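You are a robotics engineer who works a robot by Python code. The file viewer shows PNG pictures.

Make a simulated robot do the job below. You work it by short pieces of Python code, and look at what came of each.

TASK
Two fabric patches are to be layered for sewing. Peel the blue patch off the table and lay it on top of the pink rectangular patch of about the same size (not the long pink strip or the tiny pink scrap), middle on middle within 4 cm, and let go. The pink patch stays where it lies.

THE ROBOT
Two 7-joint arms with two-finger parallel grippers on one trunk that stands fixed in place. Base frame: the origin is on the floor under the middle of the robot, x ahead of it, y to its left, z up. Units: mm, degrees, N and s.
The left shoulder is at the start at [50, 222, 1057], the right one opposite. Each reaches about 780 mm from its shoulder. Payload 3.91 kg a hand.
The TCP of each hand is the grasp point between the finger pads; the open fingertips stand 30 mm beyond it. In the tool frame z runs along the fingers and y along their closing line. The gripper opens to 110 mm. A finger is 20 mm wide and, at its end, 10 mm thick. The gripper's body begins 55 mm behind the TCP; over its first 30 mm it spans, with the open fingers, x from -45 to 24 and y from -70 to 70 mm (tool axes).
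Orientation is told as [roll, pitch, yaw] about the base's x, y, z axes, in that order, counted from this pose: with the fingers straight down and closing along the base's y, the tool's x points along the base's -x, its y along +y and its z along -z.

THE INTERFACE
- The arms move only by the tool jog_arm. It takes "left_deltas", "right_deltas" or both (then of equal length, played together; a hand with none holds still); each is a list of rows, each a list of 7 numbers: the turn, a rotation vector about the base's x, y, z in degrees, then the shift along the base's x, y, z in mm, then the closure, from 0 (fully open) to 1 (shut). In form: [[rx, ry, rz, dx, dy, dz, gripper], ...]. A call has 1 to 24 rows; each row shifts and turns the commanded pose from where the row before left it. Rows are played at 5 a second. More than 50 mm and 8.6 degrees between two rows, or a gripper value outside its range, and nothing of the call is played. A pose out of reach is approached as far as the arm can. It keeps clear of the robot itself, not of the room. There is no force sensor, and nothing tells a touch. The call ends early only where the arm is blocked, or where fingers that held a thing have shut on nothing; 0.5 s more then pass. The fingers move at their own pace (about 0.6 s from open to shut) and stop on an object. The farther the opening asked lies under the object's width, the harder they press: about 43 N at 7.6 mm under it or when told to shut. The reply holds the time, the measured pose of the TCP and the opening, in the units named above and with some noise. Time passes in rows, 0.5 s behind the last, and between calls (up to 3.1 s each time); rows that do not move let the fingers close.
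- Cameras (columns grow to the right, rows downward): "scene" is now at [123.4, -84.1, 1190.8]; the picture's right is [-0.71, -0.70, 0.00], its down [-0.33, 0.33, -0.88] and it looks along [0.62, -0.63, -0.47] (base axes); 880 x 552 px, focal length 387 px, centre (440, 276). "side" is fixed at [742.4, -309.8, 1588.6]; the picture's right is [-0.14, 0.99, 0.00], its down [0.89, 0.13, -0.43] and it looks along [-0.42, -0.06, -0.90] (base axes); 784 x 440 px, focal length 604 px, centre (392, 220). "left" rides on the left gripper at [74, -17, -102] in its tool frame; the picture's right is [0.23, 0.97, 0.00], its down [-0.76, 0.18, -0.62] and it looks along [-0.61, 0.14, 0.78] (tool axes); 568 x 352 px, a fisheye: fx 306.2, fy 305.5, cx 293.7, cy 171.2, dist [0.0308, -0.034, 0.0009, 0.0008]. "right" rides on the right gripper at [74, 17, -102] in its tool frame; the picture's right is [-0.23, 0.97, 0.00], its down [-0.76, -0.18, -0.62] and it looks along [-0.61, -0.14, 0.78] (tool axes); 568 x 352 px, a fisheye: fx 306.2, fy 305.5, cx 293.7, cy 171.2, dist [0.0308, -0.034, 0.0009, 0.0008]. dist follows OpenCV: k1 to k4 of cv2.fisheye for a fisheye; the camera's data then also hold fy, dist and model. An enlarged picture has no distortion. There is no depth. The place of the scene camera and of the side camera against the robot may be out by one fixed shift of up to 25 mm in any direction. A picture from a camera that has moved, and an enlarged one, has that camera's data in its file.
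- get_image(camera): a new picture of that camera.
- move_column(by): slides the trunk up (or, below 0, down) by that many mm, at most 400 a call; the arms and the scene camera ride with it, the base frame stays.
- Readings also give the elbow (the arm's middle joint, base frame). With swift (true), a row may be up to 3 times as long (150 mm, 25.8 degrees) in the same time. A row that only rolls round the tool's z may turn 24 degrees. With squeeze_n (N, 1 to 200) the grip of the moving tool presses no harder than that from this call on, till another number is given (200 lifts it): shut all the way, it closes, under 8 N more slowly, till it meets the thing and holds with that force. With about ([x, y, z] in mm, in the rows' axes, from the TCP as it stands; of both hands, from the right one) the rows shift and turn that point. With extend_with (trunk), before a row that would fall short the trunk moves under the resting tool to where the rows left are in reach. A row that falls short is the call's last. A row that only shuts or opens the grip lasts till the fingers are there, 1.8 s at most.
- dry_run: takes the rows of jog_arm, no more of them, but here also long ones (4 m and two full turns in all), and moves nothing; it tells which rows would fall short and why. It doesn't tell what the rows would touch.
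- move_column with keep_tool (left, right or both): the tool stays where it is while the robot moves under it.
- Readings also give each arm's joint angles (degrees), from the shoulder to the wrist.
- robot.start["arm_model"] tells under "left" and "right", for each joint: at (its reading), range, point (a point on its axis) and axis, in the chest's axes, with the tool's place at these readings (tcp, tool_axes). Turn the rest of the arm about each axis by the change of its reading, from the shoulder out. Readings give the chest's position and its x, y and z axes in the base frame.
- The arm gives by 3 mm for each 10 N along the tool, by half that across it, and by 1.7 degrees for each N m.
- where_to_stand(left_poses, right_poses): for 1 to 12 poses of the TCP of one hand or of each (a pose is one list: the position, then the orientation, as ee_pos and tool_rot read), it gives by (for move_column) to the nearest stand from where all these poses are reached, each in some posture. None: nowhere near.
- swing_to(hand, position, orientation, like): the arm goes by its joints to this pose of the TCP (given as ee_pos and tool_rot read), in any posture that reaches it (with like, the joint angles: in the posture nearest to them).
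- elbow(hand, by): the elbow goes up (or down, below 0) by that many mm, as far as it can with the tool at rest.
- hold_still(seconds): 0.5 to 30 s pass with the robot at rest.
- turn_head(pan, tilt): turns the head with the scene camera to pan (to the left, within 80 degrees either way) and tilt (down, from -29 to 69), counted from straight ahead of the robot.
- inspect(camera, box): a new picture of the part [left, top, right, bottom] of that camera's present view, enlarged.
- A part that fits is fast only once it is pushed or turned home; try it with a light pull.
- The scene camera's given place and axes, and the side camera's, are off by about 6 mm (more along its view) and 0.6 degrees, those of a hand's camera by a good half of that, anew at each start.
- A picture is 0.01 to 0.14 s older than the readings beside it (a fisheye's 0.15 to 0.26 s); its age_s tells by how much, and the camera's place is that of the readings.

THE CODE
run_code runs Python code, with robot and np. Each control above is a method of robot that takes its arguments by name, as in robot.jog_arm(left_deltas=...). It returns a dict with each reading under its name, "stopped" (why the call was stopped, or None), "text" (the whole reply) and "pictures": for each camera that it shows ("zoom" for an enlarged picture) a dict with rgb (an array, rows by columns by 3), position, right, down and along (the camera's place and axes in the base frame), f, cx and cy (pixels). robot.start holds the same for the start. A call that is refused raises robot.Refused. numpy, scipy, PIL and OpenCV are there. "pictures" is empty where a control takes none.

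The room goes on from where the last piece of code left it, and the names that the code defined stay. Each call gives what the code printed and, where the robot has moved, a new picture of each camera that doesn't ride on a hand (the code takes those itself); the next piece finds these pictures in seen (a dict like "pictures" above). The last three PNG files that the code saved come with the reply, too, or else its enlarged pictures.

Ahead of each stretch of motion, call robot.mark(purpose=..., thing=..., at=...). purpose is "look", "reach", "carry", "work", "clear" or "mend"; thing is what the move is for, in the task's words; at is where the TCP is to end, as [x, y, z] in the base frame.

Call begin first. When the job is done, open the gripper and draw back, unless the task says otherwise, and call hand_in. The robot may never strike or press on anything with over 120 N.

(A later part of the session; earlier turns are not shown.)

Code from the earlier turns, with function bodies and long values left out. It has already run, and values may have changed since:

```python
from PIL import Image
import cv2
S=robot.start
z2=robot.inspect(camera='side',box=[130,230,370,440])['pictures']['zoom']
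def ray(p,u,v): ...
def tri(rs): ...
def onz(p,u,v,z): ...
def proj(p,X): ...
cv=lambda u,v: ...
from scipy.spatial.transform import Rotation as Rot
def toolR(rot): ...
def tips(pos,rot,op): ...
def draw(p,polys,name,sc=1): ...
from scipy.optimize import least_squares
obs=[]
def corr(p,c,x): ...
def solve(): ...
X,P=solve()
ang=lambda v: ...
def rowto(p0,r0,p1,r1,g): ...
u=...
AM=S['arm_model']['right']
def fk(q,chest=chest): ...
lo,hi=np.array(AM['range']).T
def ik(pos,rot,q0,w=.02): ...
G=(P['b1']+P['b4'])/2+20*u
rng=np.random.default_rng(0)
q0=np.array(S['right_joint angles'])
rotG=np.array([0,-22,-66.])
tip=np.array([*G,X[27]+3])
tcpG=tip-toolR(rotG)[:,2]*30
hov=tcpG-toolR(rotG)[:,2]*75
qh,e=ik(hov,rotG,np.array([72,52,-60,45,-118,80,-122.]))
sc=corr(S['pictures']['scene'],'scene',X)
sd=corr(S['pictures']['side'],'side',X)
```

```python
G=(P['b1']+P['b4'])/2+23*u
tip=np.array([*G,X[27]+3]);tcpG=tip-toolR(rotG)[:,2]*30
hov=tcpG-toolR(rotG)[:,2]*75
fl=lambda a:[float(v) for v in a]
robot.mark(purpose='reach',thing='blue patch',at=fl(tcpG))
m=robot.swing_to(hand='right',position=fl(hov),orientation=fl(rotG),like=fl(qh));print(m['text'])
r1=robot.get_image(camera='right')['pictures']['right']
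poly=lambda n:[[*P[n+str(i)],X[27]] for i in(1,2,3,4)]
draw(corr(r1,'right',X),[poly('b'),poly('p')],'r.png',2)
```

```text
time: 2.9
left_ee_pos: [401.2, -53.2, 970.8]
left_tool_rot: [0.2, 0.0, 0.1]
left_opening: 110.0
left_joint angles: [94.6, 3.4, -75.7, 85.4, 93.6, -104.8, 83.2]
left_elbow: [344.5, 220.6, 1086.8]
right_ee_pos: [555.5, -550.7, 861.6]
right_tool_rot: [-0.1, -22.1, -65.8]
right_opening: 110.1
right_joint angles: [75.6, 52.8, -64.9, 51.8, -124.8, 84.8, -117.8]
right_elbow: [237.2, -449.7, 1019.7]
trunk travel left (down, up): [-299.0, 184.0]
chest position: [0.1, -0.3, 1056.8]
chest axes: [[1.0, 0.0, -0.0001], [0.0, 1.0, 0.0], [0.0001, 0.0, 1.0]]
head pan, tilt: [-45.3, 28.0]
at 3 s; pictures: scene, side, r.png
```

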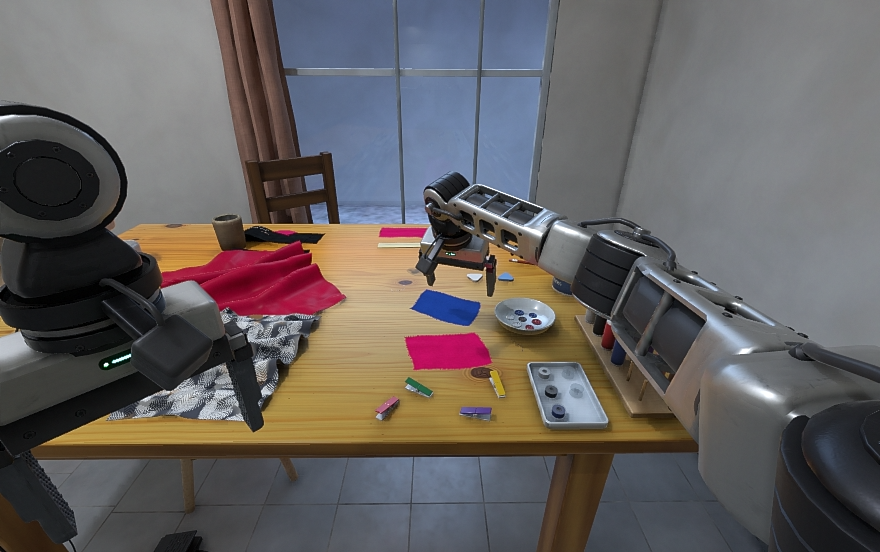

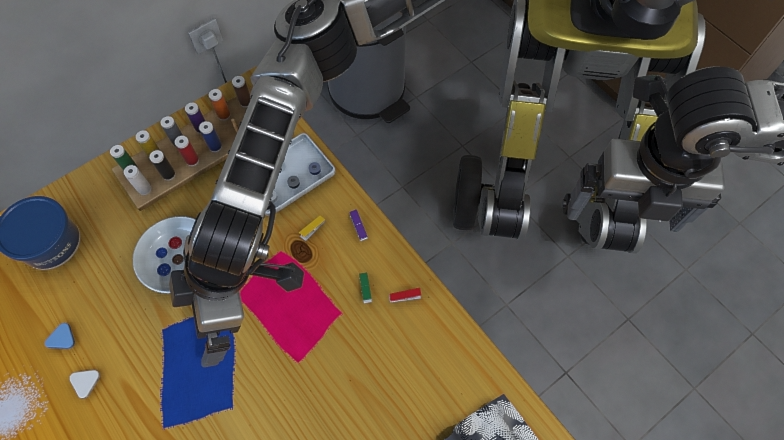

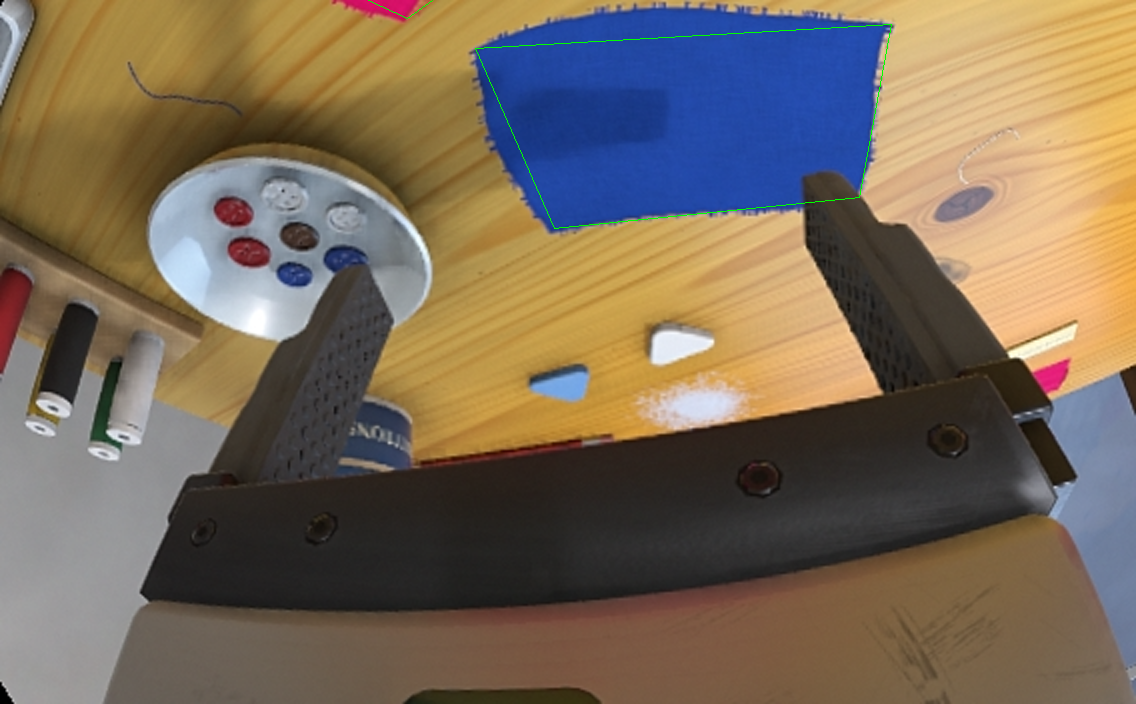

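```python
zg=robot.inspect(camera='right',box=[180,0,310,130])['pictures']['zoom']
zh=robot.inspect(camera='right',box=[380,0,500,120])['pictures']['zoom']
zi=robot.inspect(camera='scene',box=[395,250,525,335])['pictures']['zoom']
draw(corr(zg,'right',X),[poly('b'),poly('p')],'a.png',1);draw(corr(zh,'right',X),[poly('b')],'b.png',1)
draw(corr(zi,'scene',X),[poly('b')]+tips(m['right_ee_pos'],m['right_tool_rot'],111.6),'c.png',1)
```

```text
at 3 s; pictures: a.png, b.png, c.png
```

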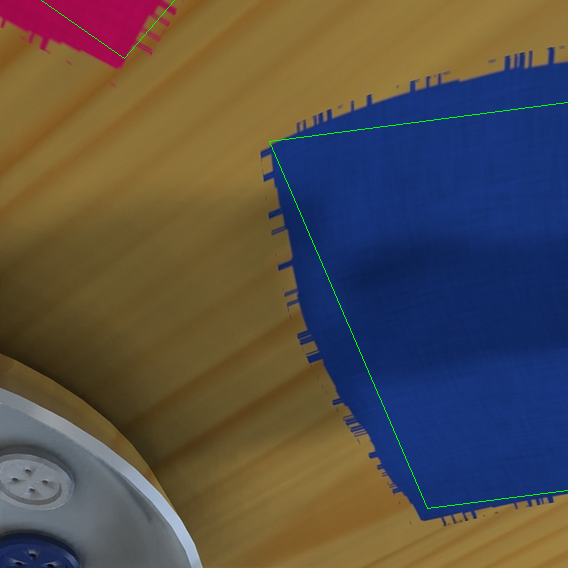

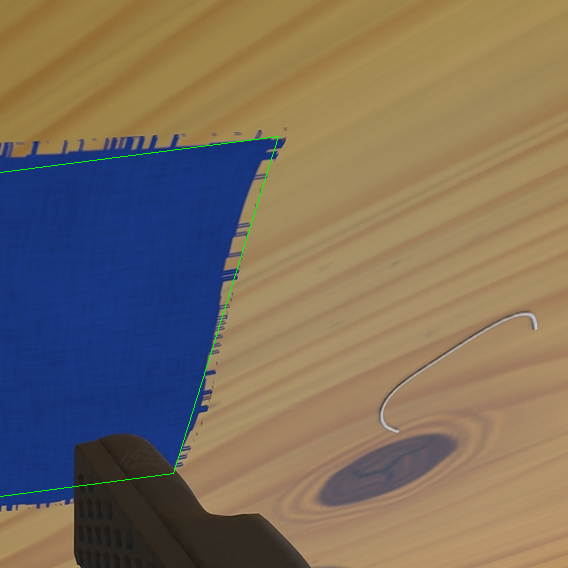

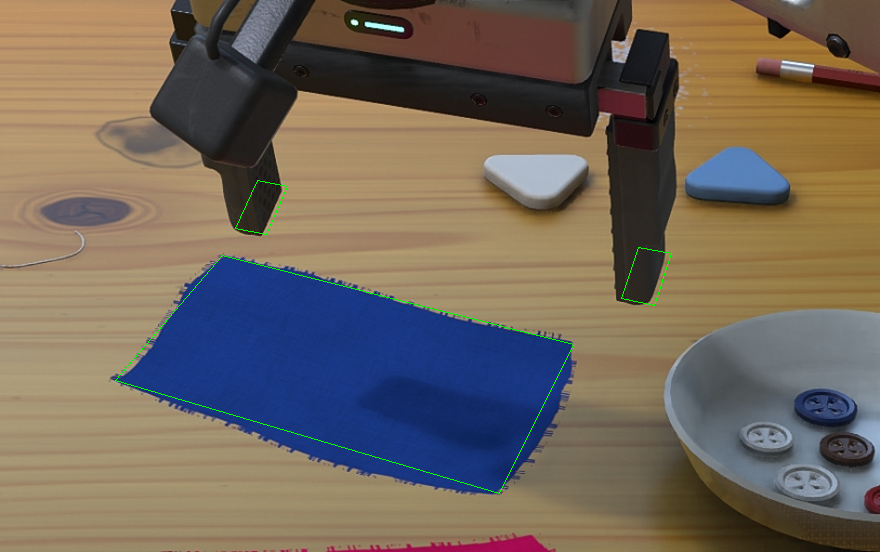

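```python
obs+=[('right',zg,'b1',(270,147)),('right',zg,'b4',(422,520)),('right',zg,'p4',(121,68)),('right',zh,'b2',(276,138)),('scene',zi,'b4',(574,344)),('scene',zi,'b1',(499,492)),('scene',zi,'b3',(223,256)),('scene',zi,'b2',(116,379))]
X,P=solve()
ZT=X[27]
def mask_xy(p,c,col):
    h=cv2.cvtColor(p['rgb'],cv2.COLOR_RGB2HSV).astype(int)
    mk=((h[...,0]>102)&(h[...,0]<125)&(h[...,1]>140)) if col=='b' else ((h[...,0]>158)&(h[...,0]<174)&(h[...,1]>150))
    mk=cv2.morphologyEx(mk.astype(np.uint8),cv2.MORPH_OPEN,np.ones((3,3),np.uint8))
    cs,_=cv2.findContours(mk,cv2.RETR_EXTERNAL,cv2.CHAIN_APPROX_NONE);c0=max(cs,key=cv2.contourArea)[:,0]
    q=corr(p,c,X);W=np.array([onz(q,*a,ZT)[:2] for a in c0],np.float32);M=cv2.moments(W)
    return np.array([M['m10'],M['m01']])/M['m00'],M['m00'],np.degrees(.5*np.arctan2(2*M['mu11'],M['mu20']-M['mu02'])),W
Bc,Ba,Bang,BW=mask_xy(z2,'side','b');Pc,Pa,Pang,PW=mask_xy(z2,'side','p')
print(Bc,Ba,Bang,Pc,Pa,Pang)
print('near edge mid',onz(corr(zg,'right',X),318,350,ZT),'G',G)
```

```text
cost 18.78456504078724 128 shift [ 4.4 24.8 10.1] z 761.5694540612964 +- 1.3192891131626514 finger [ 9.8  0.9 29.7]
scene [-0.7 -0.1 -4.7] [0.68, 0.42, -0.12]
side [-1.   0.7  0.2] [-0.05, 0.12, 0.46]
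right [ 1.6 -0.1 -0.8] [0.02, -0.1, -0.03]
left [ 1.4 -0.2  7.3] [-0.01, 0.18, 0.07]
{'b1': array([ 529.6, -553.3]), 'b2': array([ 660.5, -513.5]), 'b3': array([ 696.2, -596.5]), 'b4': array([ 568.1, -638.3]), 'knot': array([ 424.9, -465. ]), 'p1': array([ 428.2, -496.6]), 'p2': array([ 511.5, -389.5]), 'p3': array([ 590.1, -438.4]), 'p4': array([ 507.8, -544.1])}
[ 610.6 -574.7] 12913.321597291157 8.612504178974408 [ 506.2 -468.8] 12969.007539243437 43.40802995923747
near edge mid [ 540.4 -593.   761.6] G [ 570.9 -587.1]
at 3 s; pictures: none, as the robot has not moved
```

```python
cmd=[np.array(hov),np.array(rotG)]
def path(pts):
    rows=[];p,r=cmd
    for p1,r1,g in pts:
        rows.append(rowto(p,r,p1,r1,float(g)));p,r=np.array(p1,float),np.array(r1,float)
    return rows,[p,r]
def go(pts,**k):
    global cmd
    rows,c=path(pts);m=robot.jog_arm(right_deltas=rows,**k);cmd=c
    print('cmd',cmd,'\nis ',m['right_ee_pos'],m['right_tool_rot'],m['right_opening'],m['right_joint angles'],m['chest position'],m['stopped']);return m
G=np.array([569.,-588.]);gO=1-40/110
tG=np.array([*G,791.])
down=[(hov+(tG-hov)*s,rotG,gO) for s in(.15,.42,.68,.85,.94,.98,1)]
rotP=np.array([0,-22,-66+34.8]);uP=np.array([np.cos(np.radians(52.)),np.sin(np.radians(52.))])
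test=down+[(tG+[0,10,120],rotG,1),([*(Pc+uP*65),915],rotP,1),([*(Pc-uP*20),798],rotP,1)]
d=robot.dry_run(right_deltas=path(test)[0])['text'];print(d)
if 'fall short' not in d or 'no row' in d.lower():
    m=go(down)
    a=robot.inspect(camera='scene',box=[405,270,505,335])['pictures']['zoom'];b=robot.inspect(camera='right',box=[200,30,400,200])['pictures']['zoom']
    Image.fromarray(a['rgb']).save('a.png');Image.fromarray(b['rgb']).save('b.png')
```

```text
every row is in reach
cmd [array([ 569., -588.,  791.]), array([  0., -22., -66.])] 
is  [569.2, -586.6, 793.6] [0.0, -22.1, -65.8] 39.9 [74.3, 41.6, -65.5, 23.2, -124.0, 69.7, -130.6] [-0.3, 0.1, 1056.9] None
at 5 s; pictures: scene, side, a.png, b.png
```

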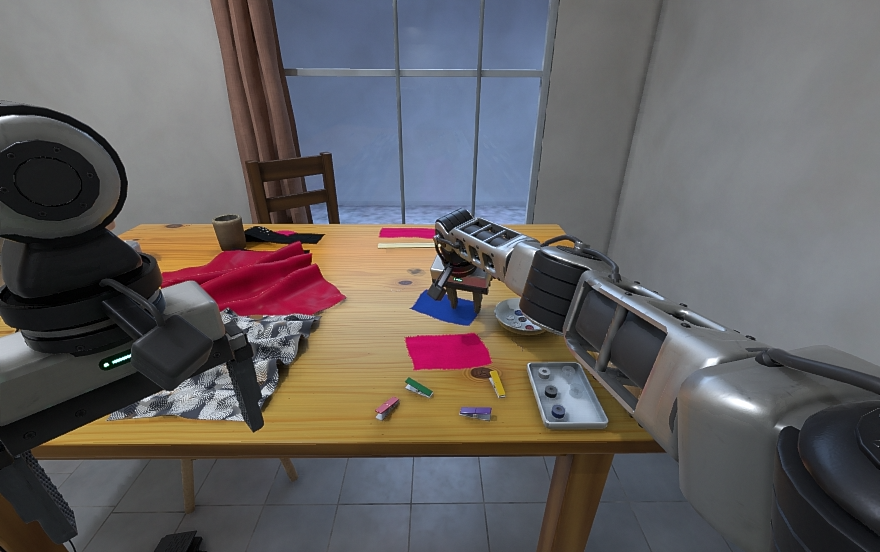

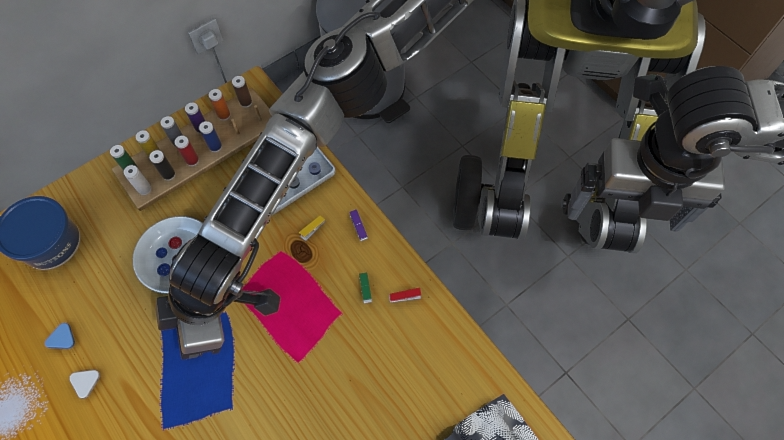

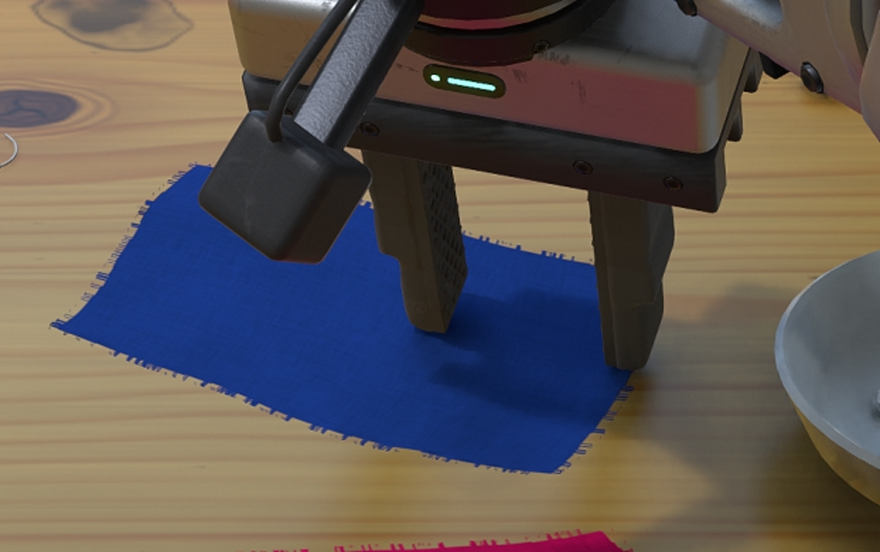

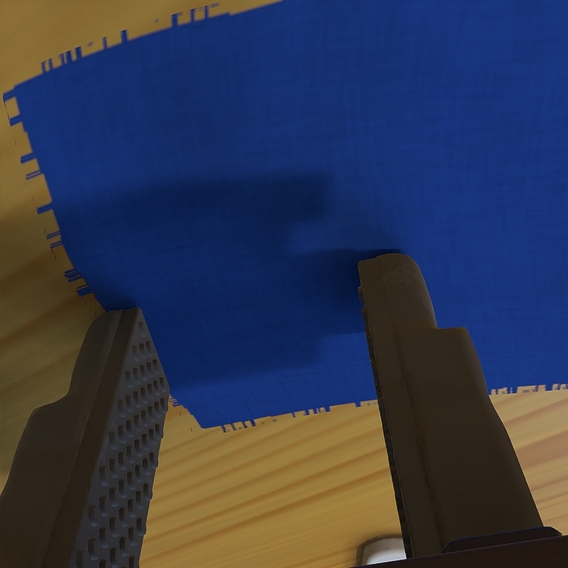

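```python
robot.mark(purpose='work',thing='blue patch',at=fl(tG))
m=go([(tG,rotG,g) for g in(.73,.82,.91,1,1)])
def look(box=[405,270,505,335],hb=[200,30,400,200]):
    global a,b
    a=robot.inspect(camera='scene',box=box)['pictures']['zoom'];b=robot.inspect(camera='right',box=hb)['pictures']['zoom']
    Image.fromarray(a['rgb']).save('a.png');Image.fromarray(b['rgb']).save('b.png')
look()
```

```text
cmd [array([ 569., -588.,  791.]), array([  0., -22., -66.])] 
is  [569.4, -587.1, 793.6] [0.0, -22.0, -65.7] 2.7 [74.4, 41.5, -65.4, 22.7, -123.9, 69.6, -130.9] [-0.3, -0.0, 1056.8] None
at 25 s; pictures: scene, side, a.png, b.png
```

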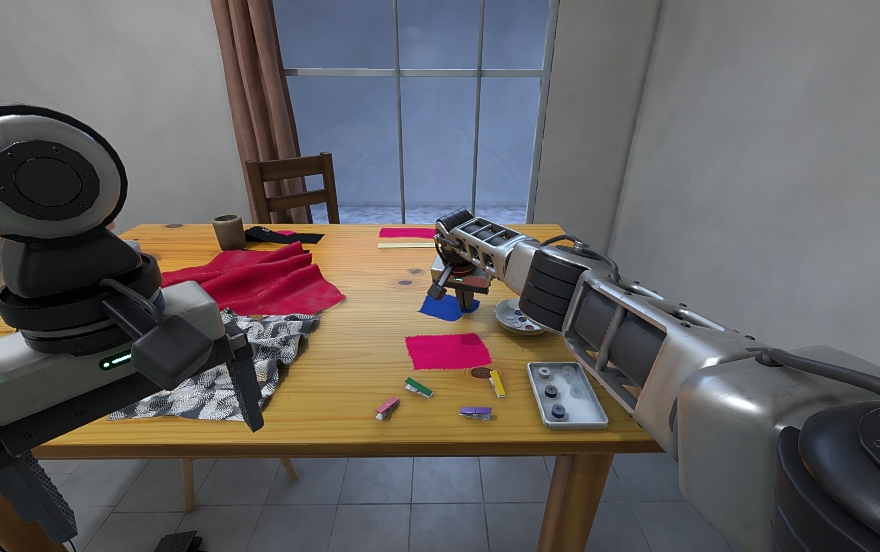

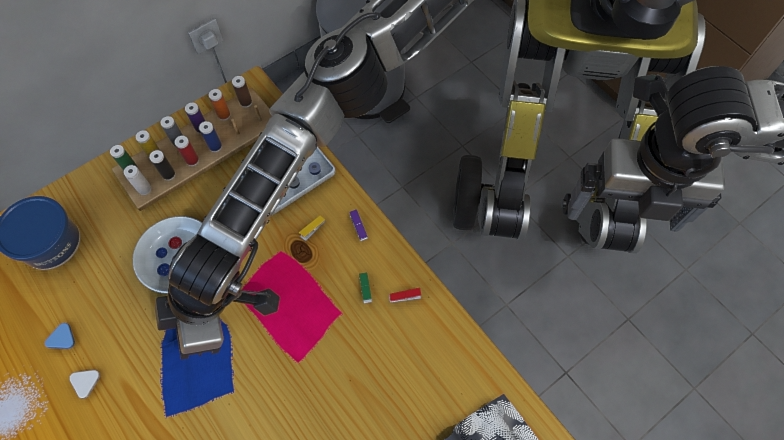

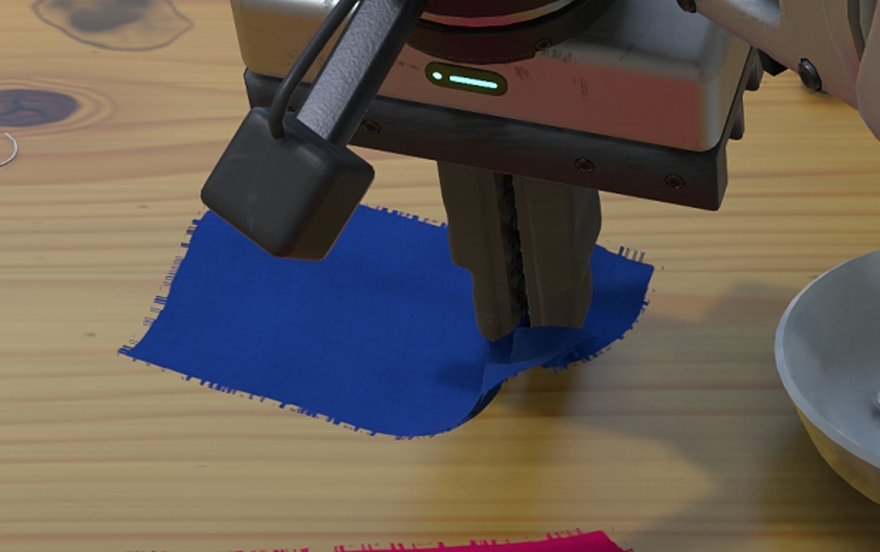

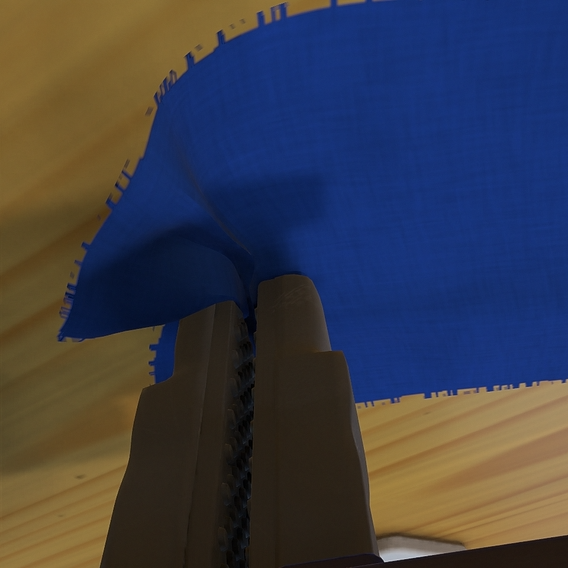

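```python
tL=tG+[12,25,130]
robot.mark(purpose='carry',thing='blue patch',at=fl(tL))
up=[(tG+d,rotG,1) for d in([0,0,6],[1,1,17],[3,3,33],[6,6,53],[9,10,75],[11,15,97],[12,20,116],[12,25,130])]
d=robot.dry_run(right_deltas=path(up)[0])['text'];print(d)
if 'every' in d:
    m=go(up);look([385,240,525,345],[170,0,430,220])
```

```text
every row is in reach
cmd [array([ 581., -563.,  921.]), array([  0., -22., -66.])] 
is  [581.6, -563.3, 921.7] [-0.1, -21.8, -65.8] 2.7 [88.1, 43.1, -67.7, 31.2, -126.0, 85.7, -128.8] [-0.0, -0.3, 1056.8] None
at 27 s; pictures: scene, side, a.png, b.png
```

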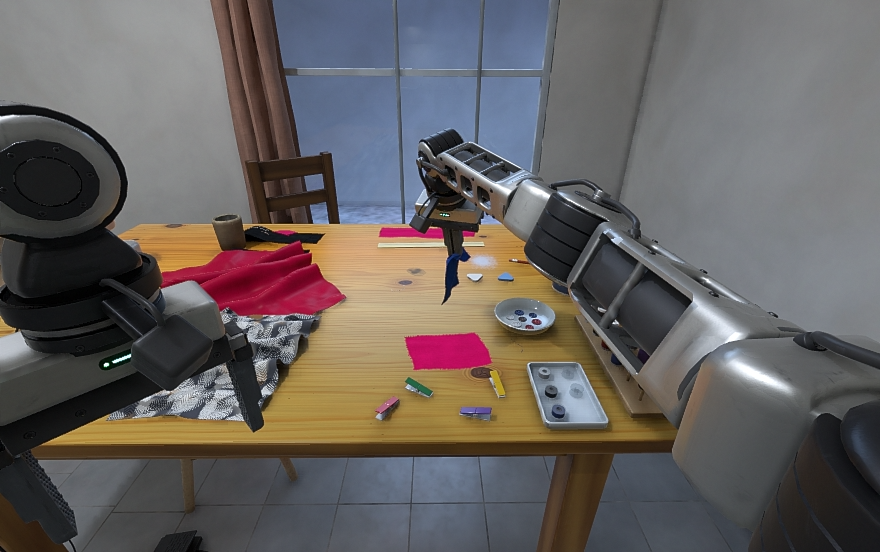

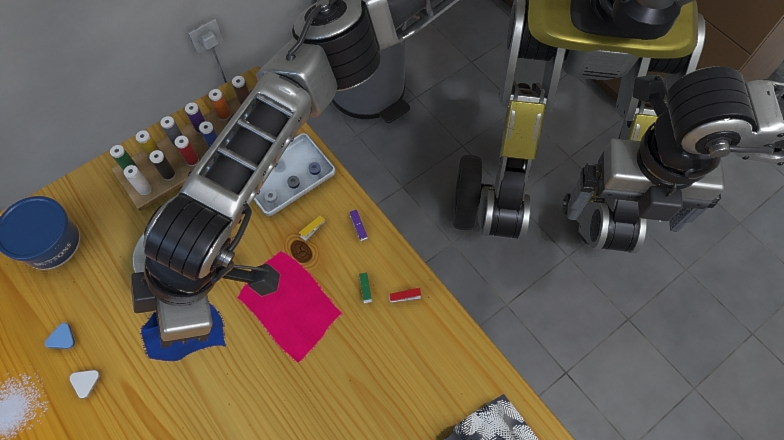

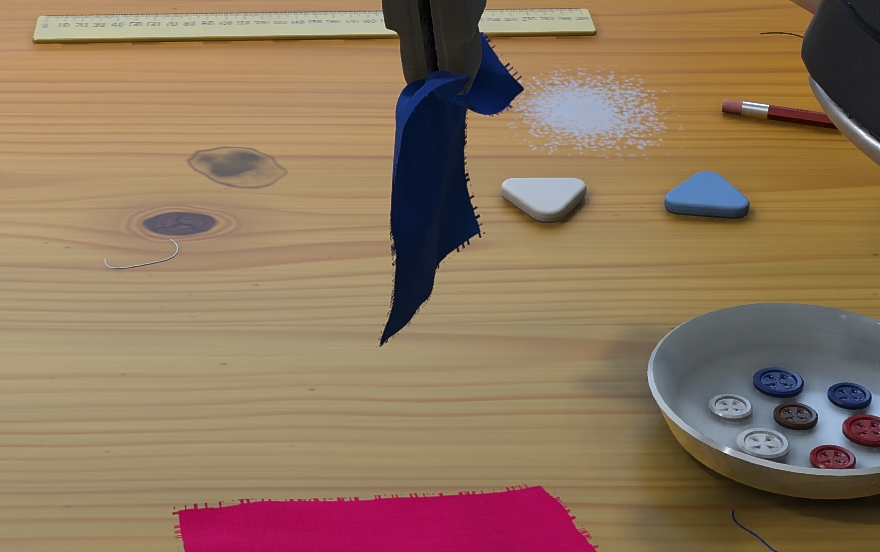

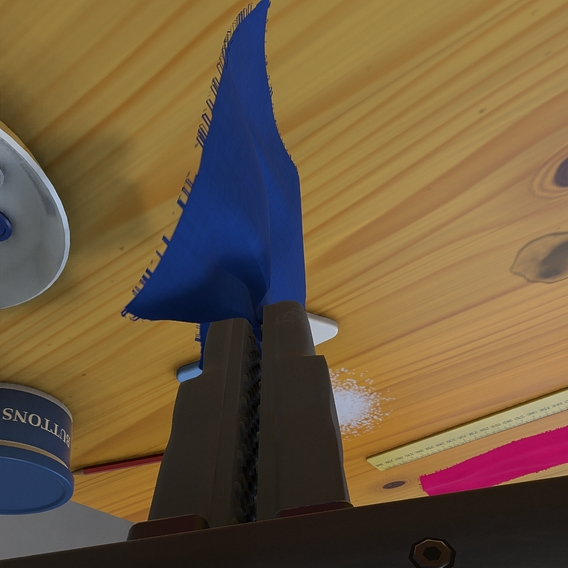

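```python
print('low corner',tri([ray(corr(a,'scene',X),380,345),ray(corr(b,'right',X),268,-6)]))
F=np.array([490.,-486.4]);Z0=793.
at=lambda s,h:np.array([*(F+uP*s),Z0+h])
robot.mark(purpose='carry',thing='blue patch',at=fl(at(0,5)))
tA=at(106,108)
ss=[(1-np.cos(np.pi*i/9))/2 for i in range(1,10)]
car=[(tL+(tA-tL)*s,rotG+(rotP-rotG)*s,1) for s in ss]
d=robot.dry_run(right_deltas=path(car+[(at(0,5),rotP,1)])[0])['text'];print(d)
if 'every' in d:
    m=go(car);look([355,255,525,385],[170,0,430,220])
    c=robot.inspect(camera='side',box=[210,230,410,400])['pictures']['zoom'];Image.fromarray(c['rgb']).save('c.png')
```

```text
low corner (array([ 588.6, -539.3,  788.5]), [1.8, 1.8])
every row is in reach
cmd [array([ 555.3, -402.9,  901. ]), array([  0. , -22. , -31.2])] 
is  [555.0, -401.7, 900.4] [0.1, -22.0, -31.2] 2.7 [77.0, 56.5, -66.7, 82.4, -116.9, 88.2, -126.7] [-0.0, -0.3, 1056.8] None
at 30 s; pictures: scene, side, a.png, b.png, c.png
```

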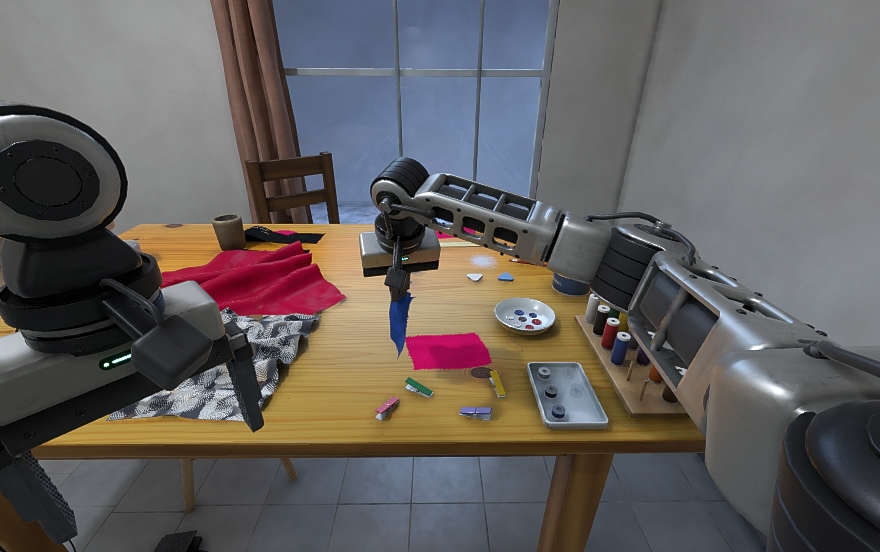

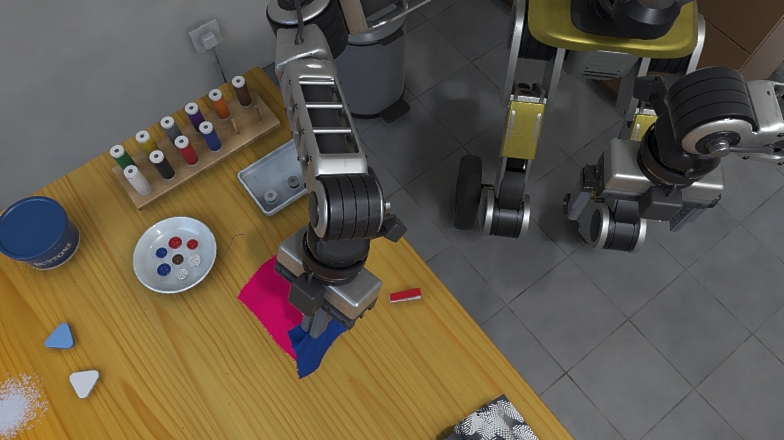

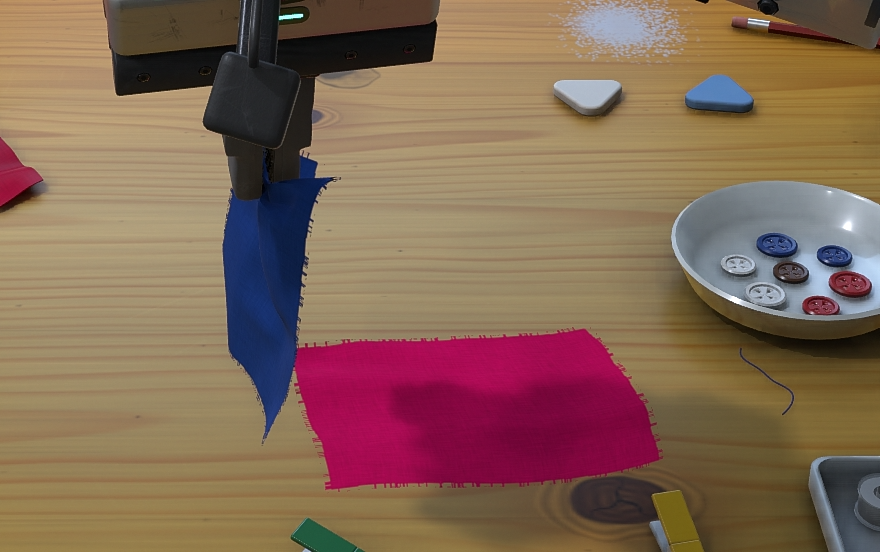

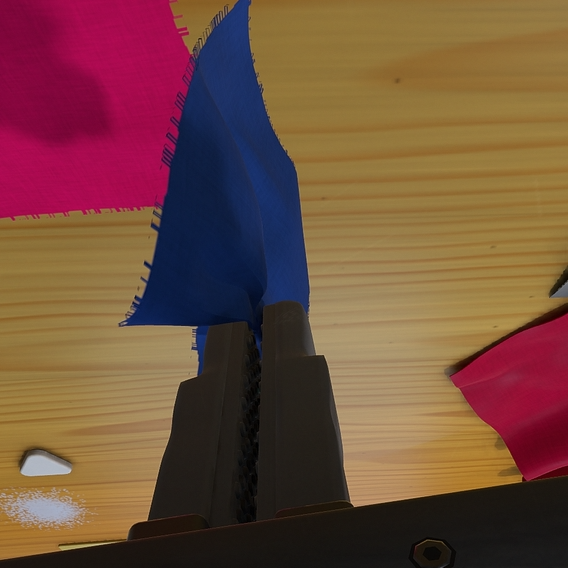

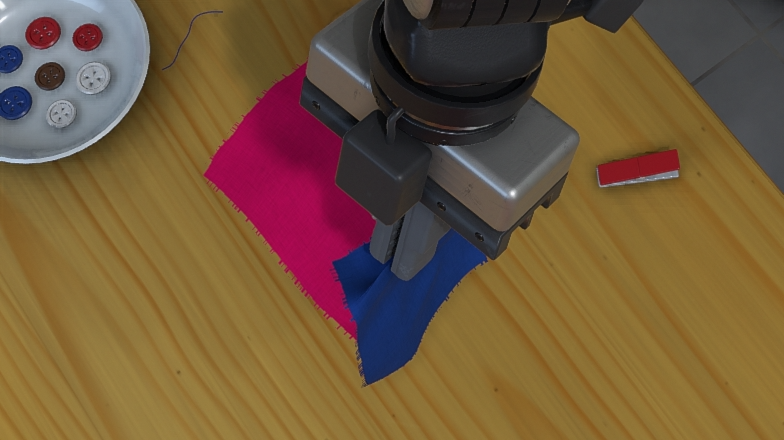

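```python
lay=[(at(s,h),rotP,1) for s,h in((101,103),(94,96),(86,88),(77,80),(67,71),(56,61),(45,50),(34,39),(24,29),(15,20),(8,13),(3,8),(0,6))]
m=go(lay);look([385,290,525,385],[170,0,430,220])
c=robot.inspect(camera='side',box=[210,230,410,400])['pictures']['zoom'];Image.fromarray(c['rgb']).save('c.png')
```

```text
cmd [array([ 490. , -486.4,  799. ]), array([  0. , -22. , -31.2])] 
is  [490.6, -485.6, 799.3] [0.0, -22.0, -31.3] 2.7 [61.4, 72.6, -69.0, 88.1, -114.9, 68.3, -130.1] [-0.1, -0.3, 1056.8] None
at 33 s; pictures: scene, side, a.png, b.png, c.png
```

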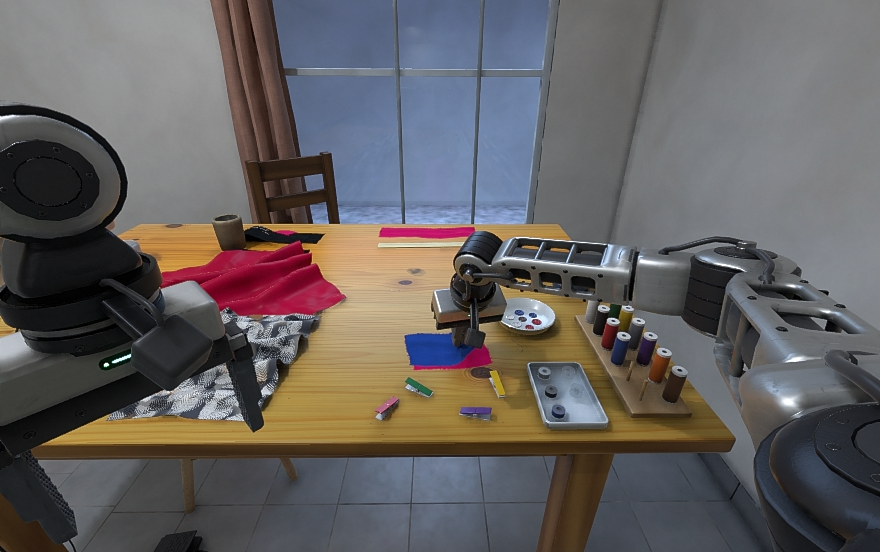

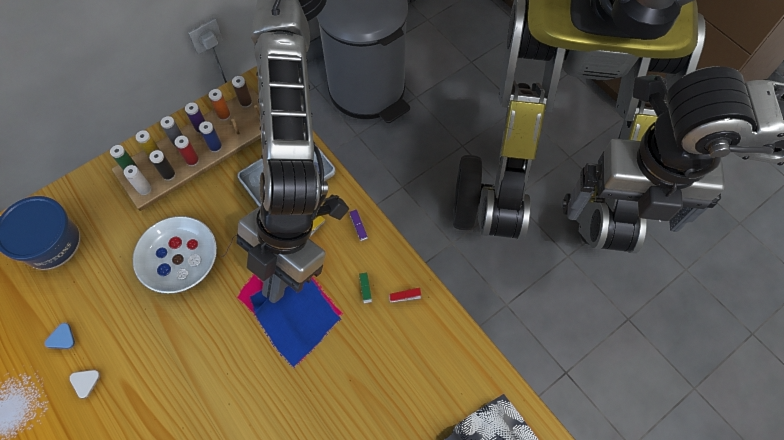

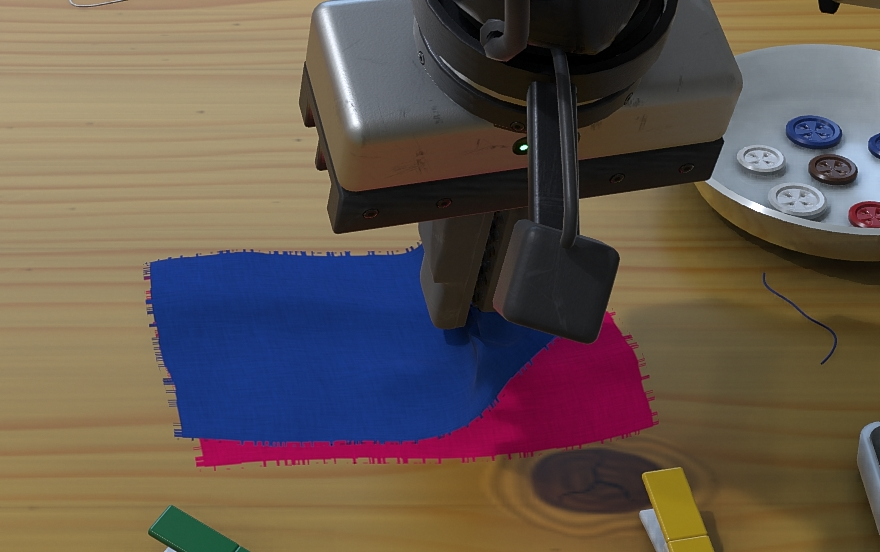

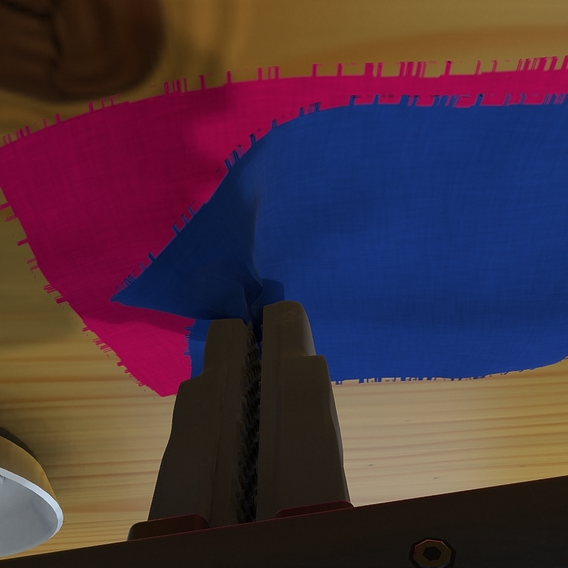

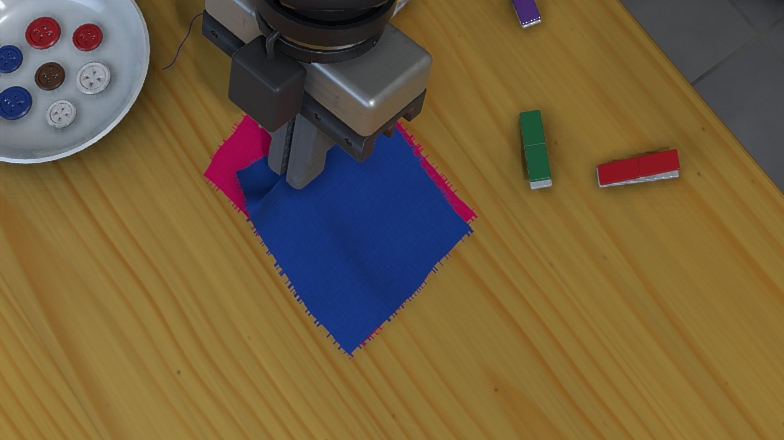

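```python
tEnd=at(-25,6)-toolR(rotP)[:,2]*170
robot.mark(purpose='clear',thing='blue patch',at=fl(tEnd))
m=go([(at(-(o-3)/2,6),rotP,1-o/110) for o in(14,24,34,44,53)]);look([385,290,525,385],[170,0,430,220])
c=robot.inspect(camera='side',box=[210,230,410,400])['pictures']['zoom'];Image.fromarray(c['rgb']).save('c.png')
```

```text
cmd [array([ 474.6, -506.1,  799. ]), array([  0. , -22. , -31.2])] 
is  [475.1, -506.6, 798.7] [0.0, -22.0, -31.4] 52.6 [60.0, 76.3, -68.8, 88.7, -113.0, 66.1, -132.4] [-0.1, -0.3, 1056.8] None
at 35 s; pictures: scene, side, a.png, b.png, c.png
```

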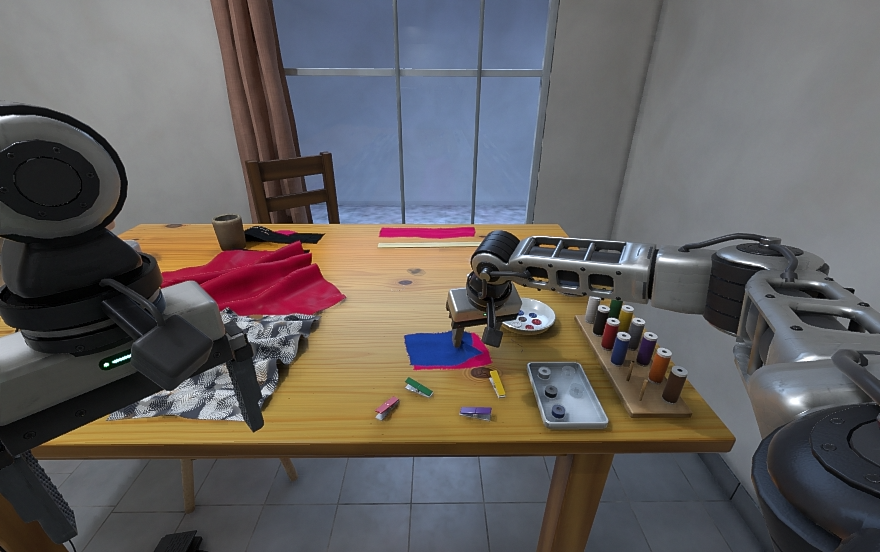

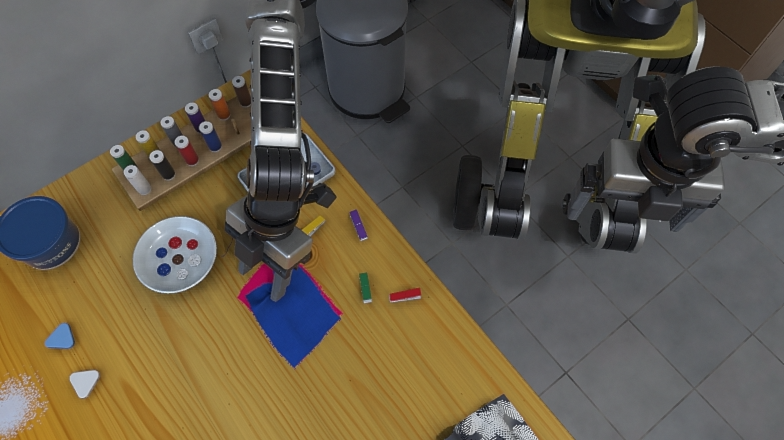

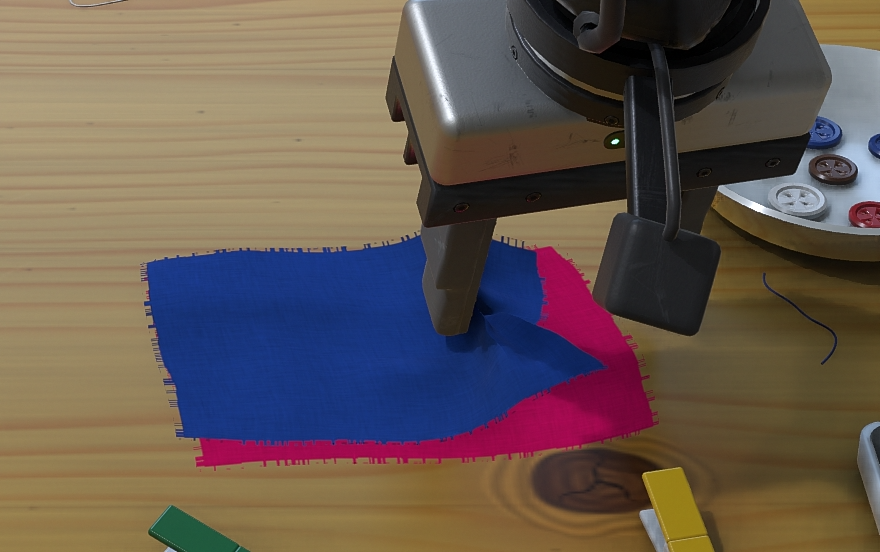

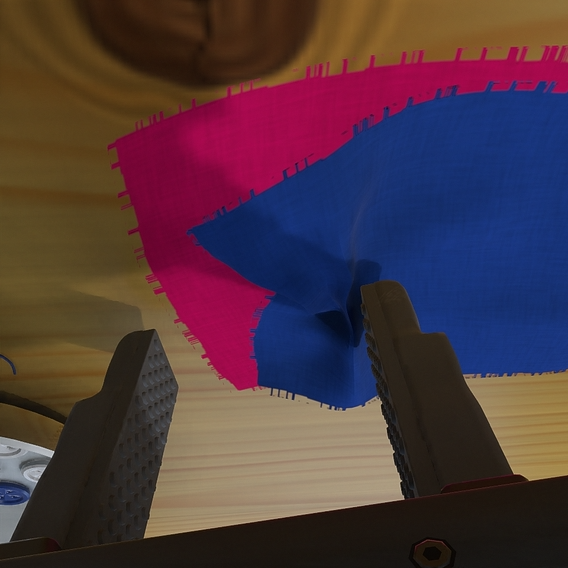

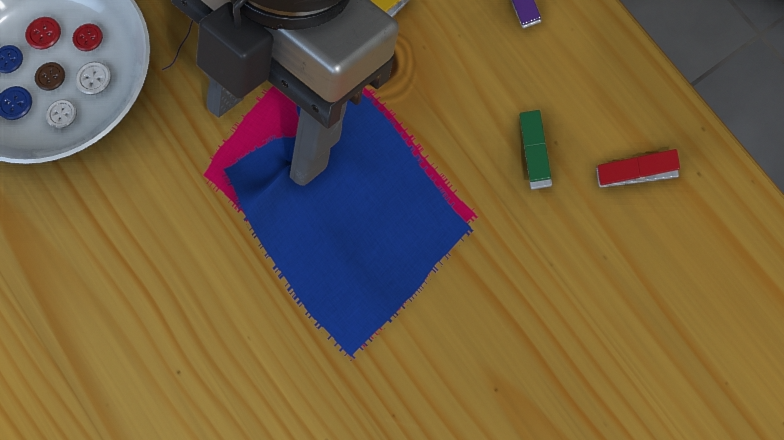

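```python
robot.hold_still(seconds=2)
look([440,325,500,372],[270,90,390,190])
c=robot.inspect(camera='side',box=[225,255,325,330])['pictures']['zoom'];Image.fromarray(c['rgb']).save('c.png')
```

```text
at 38 s; pictures: scene, side, a.png, b.png, c.png
```

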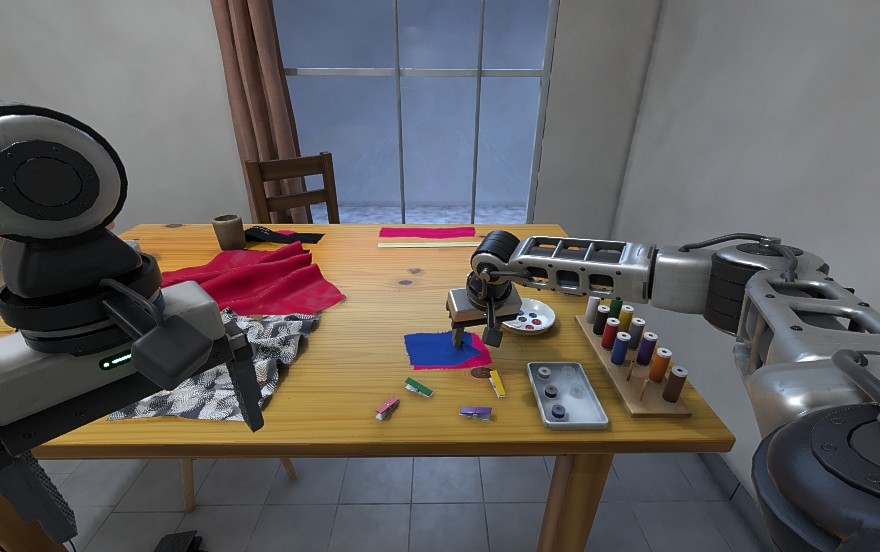

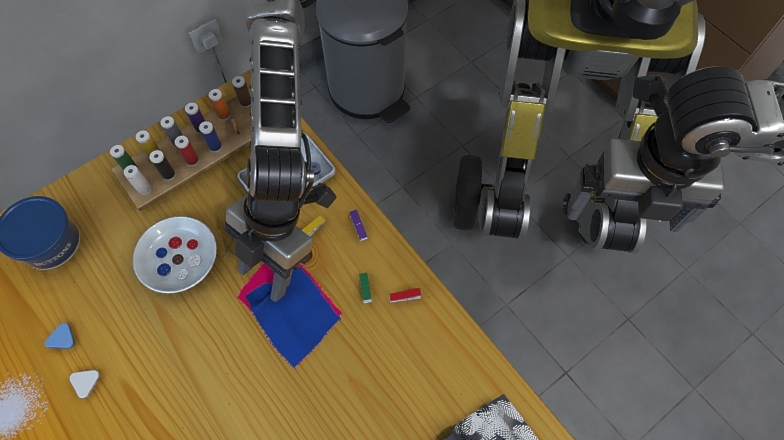

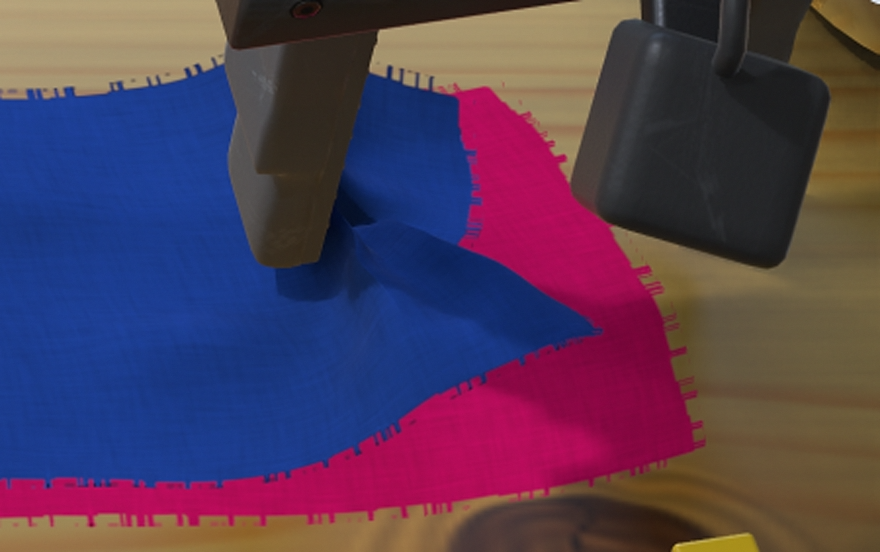

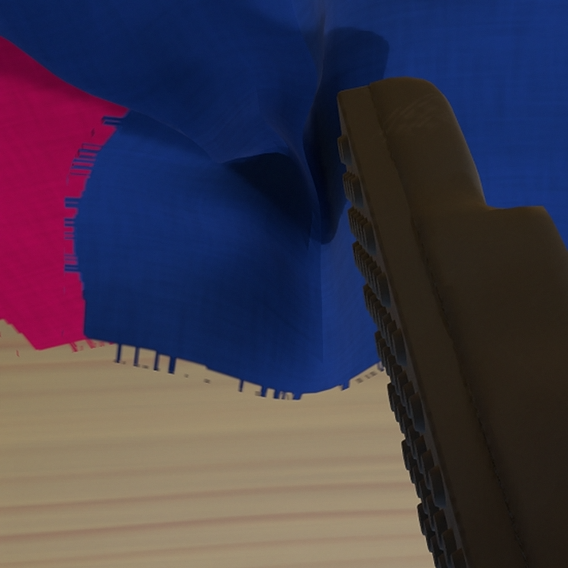

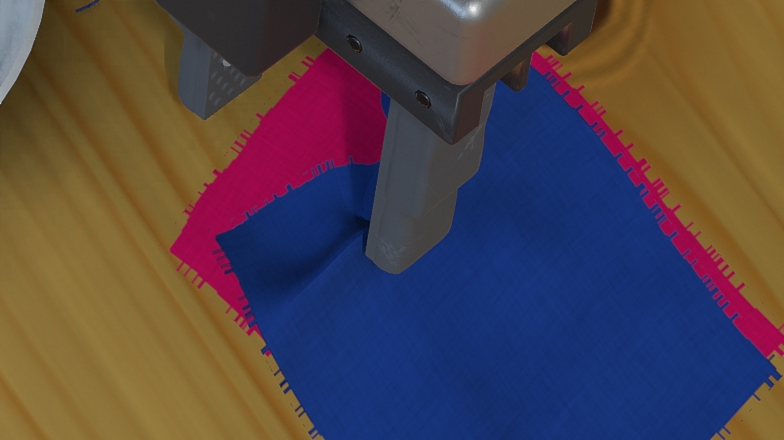

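```python
b2=robot.inspect(camera='right',box=[170,0,430,220])['pictures']['zoom']
A,B,C,B2=corr(a,'scene',X),corr(b,'right',X),corr(c,'side',X),corr(b2,'right',X)
vP=np.array([uP[1],-uP[0]])
def sv(p): return np.array([(p[:2]-F)@uP,(p[:2]-F)@vP,p[2]-ZT])
for n,rs in {'b1':[ray(A,598,330),ray(B2,189,231)],'b4':[ray(A,458,97),ray(B,86,336),ray(C,218,238)],'p4':[ray(A,488,88),ray(B,36,349),ray(C,173,249)],
 'tip':[ray(A,320,262),ray(B,338,92)],'kink':[ray(A,356,228),ray(B,280,153)],'edge':[ray(A,400,223),ray(B,220,163)]}.items():
    p,e=tri(rs);print(n,p,e,sv(p))
for k in P: print(k,sv(np.array([*P[k],ZT])))
zl2=robot.inspect(camera='left',box=[0,20,60,140])['pictures']['zoom'];Image.fromarray(zl2['rgb']).save('l.png')
g=(np.clip(b['rgb']/255.*1.8,0,1)**.7*255).astype(np.uint8);Image.fromarray(g).resize((900,900),Image.LANCZOS).save('b.png')
g=(np.clip(a['rgb']/255.*1.6,0,1)**.8*255).astype(np.uint8);Image.fromarray(g).save('a.png')
```

```text
b1 [ 447.6 -497.2  771.3] [0.6, 0.6] [-34.6 -26.8   9.7]
b4 [ 504.9 -532.3  767. ] [0.2, 0.6, 0.4] [-27.   40.    5.4]
p4 [ 507.6 -544.   761.7] [0.6, 0.7, 0.2] [-34.5  49.4   0.1]
tip [ 492.2 -484.1  767.4] [0.3, 0.3] [3.2 0.3 5.8]
kink [ 492.1 -492.2  769.9] [0.6, 0.6] [-3.2  5.2  8.4]
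edge [ 486.9 -496.4  771.4] [0.7, 0.7] [-9.8  3.7  9.8]
b1 [-28.3  72.4   0. ]
b2 [ 83.6 151.1   0. ]
b3 [ 40.2 230.2   0. ]
b4 [-71.6 155.    0. ]
knot [-23.2 -64.5   0. ]
p1 [-46.1 -42.4   0. ]
p2 [ 89.6 -42.7   0. ]
p3 [99.5 49.4  0. ]
p4 [-34.5  49.6   0. ]
at 42 s; pictures: l.png, b.png, a.png
```

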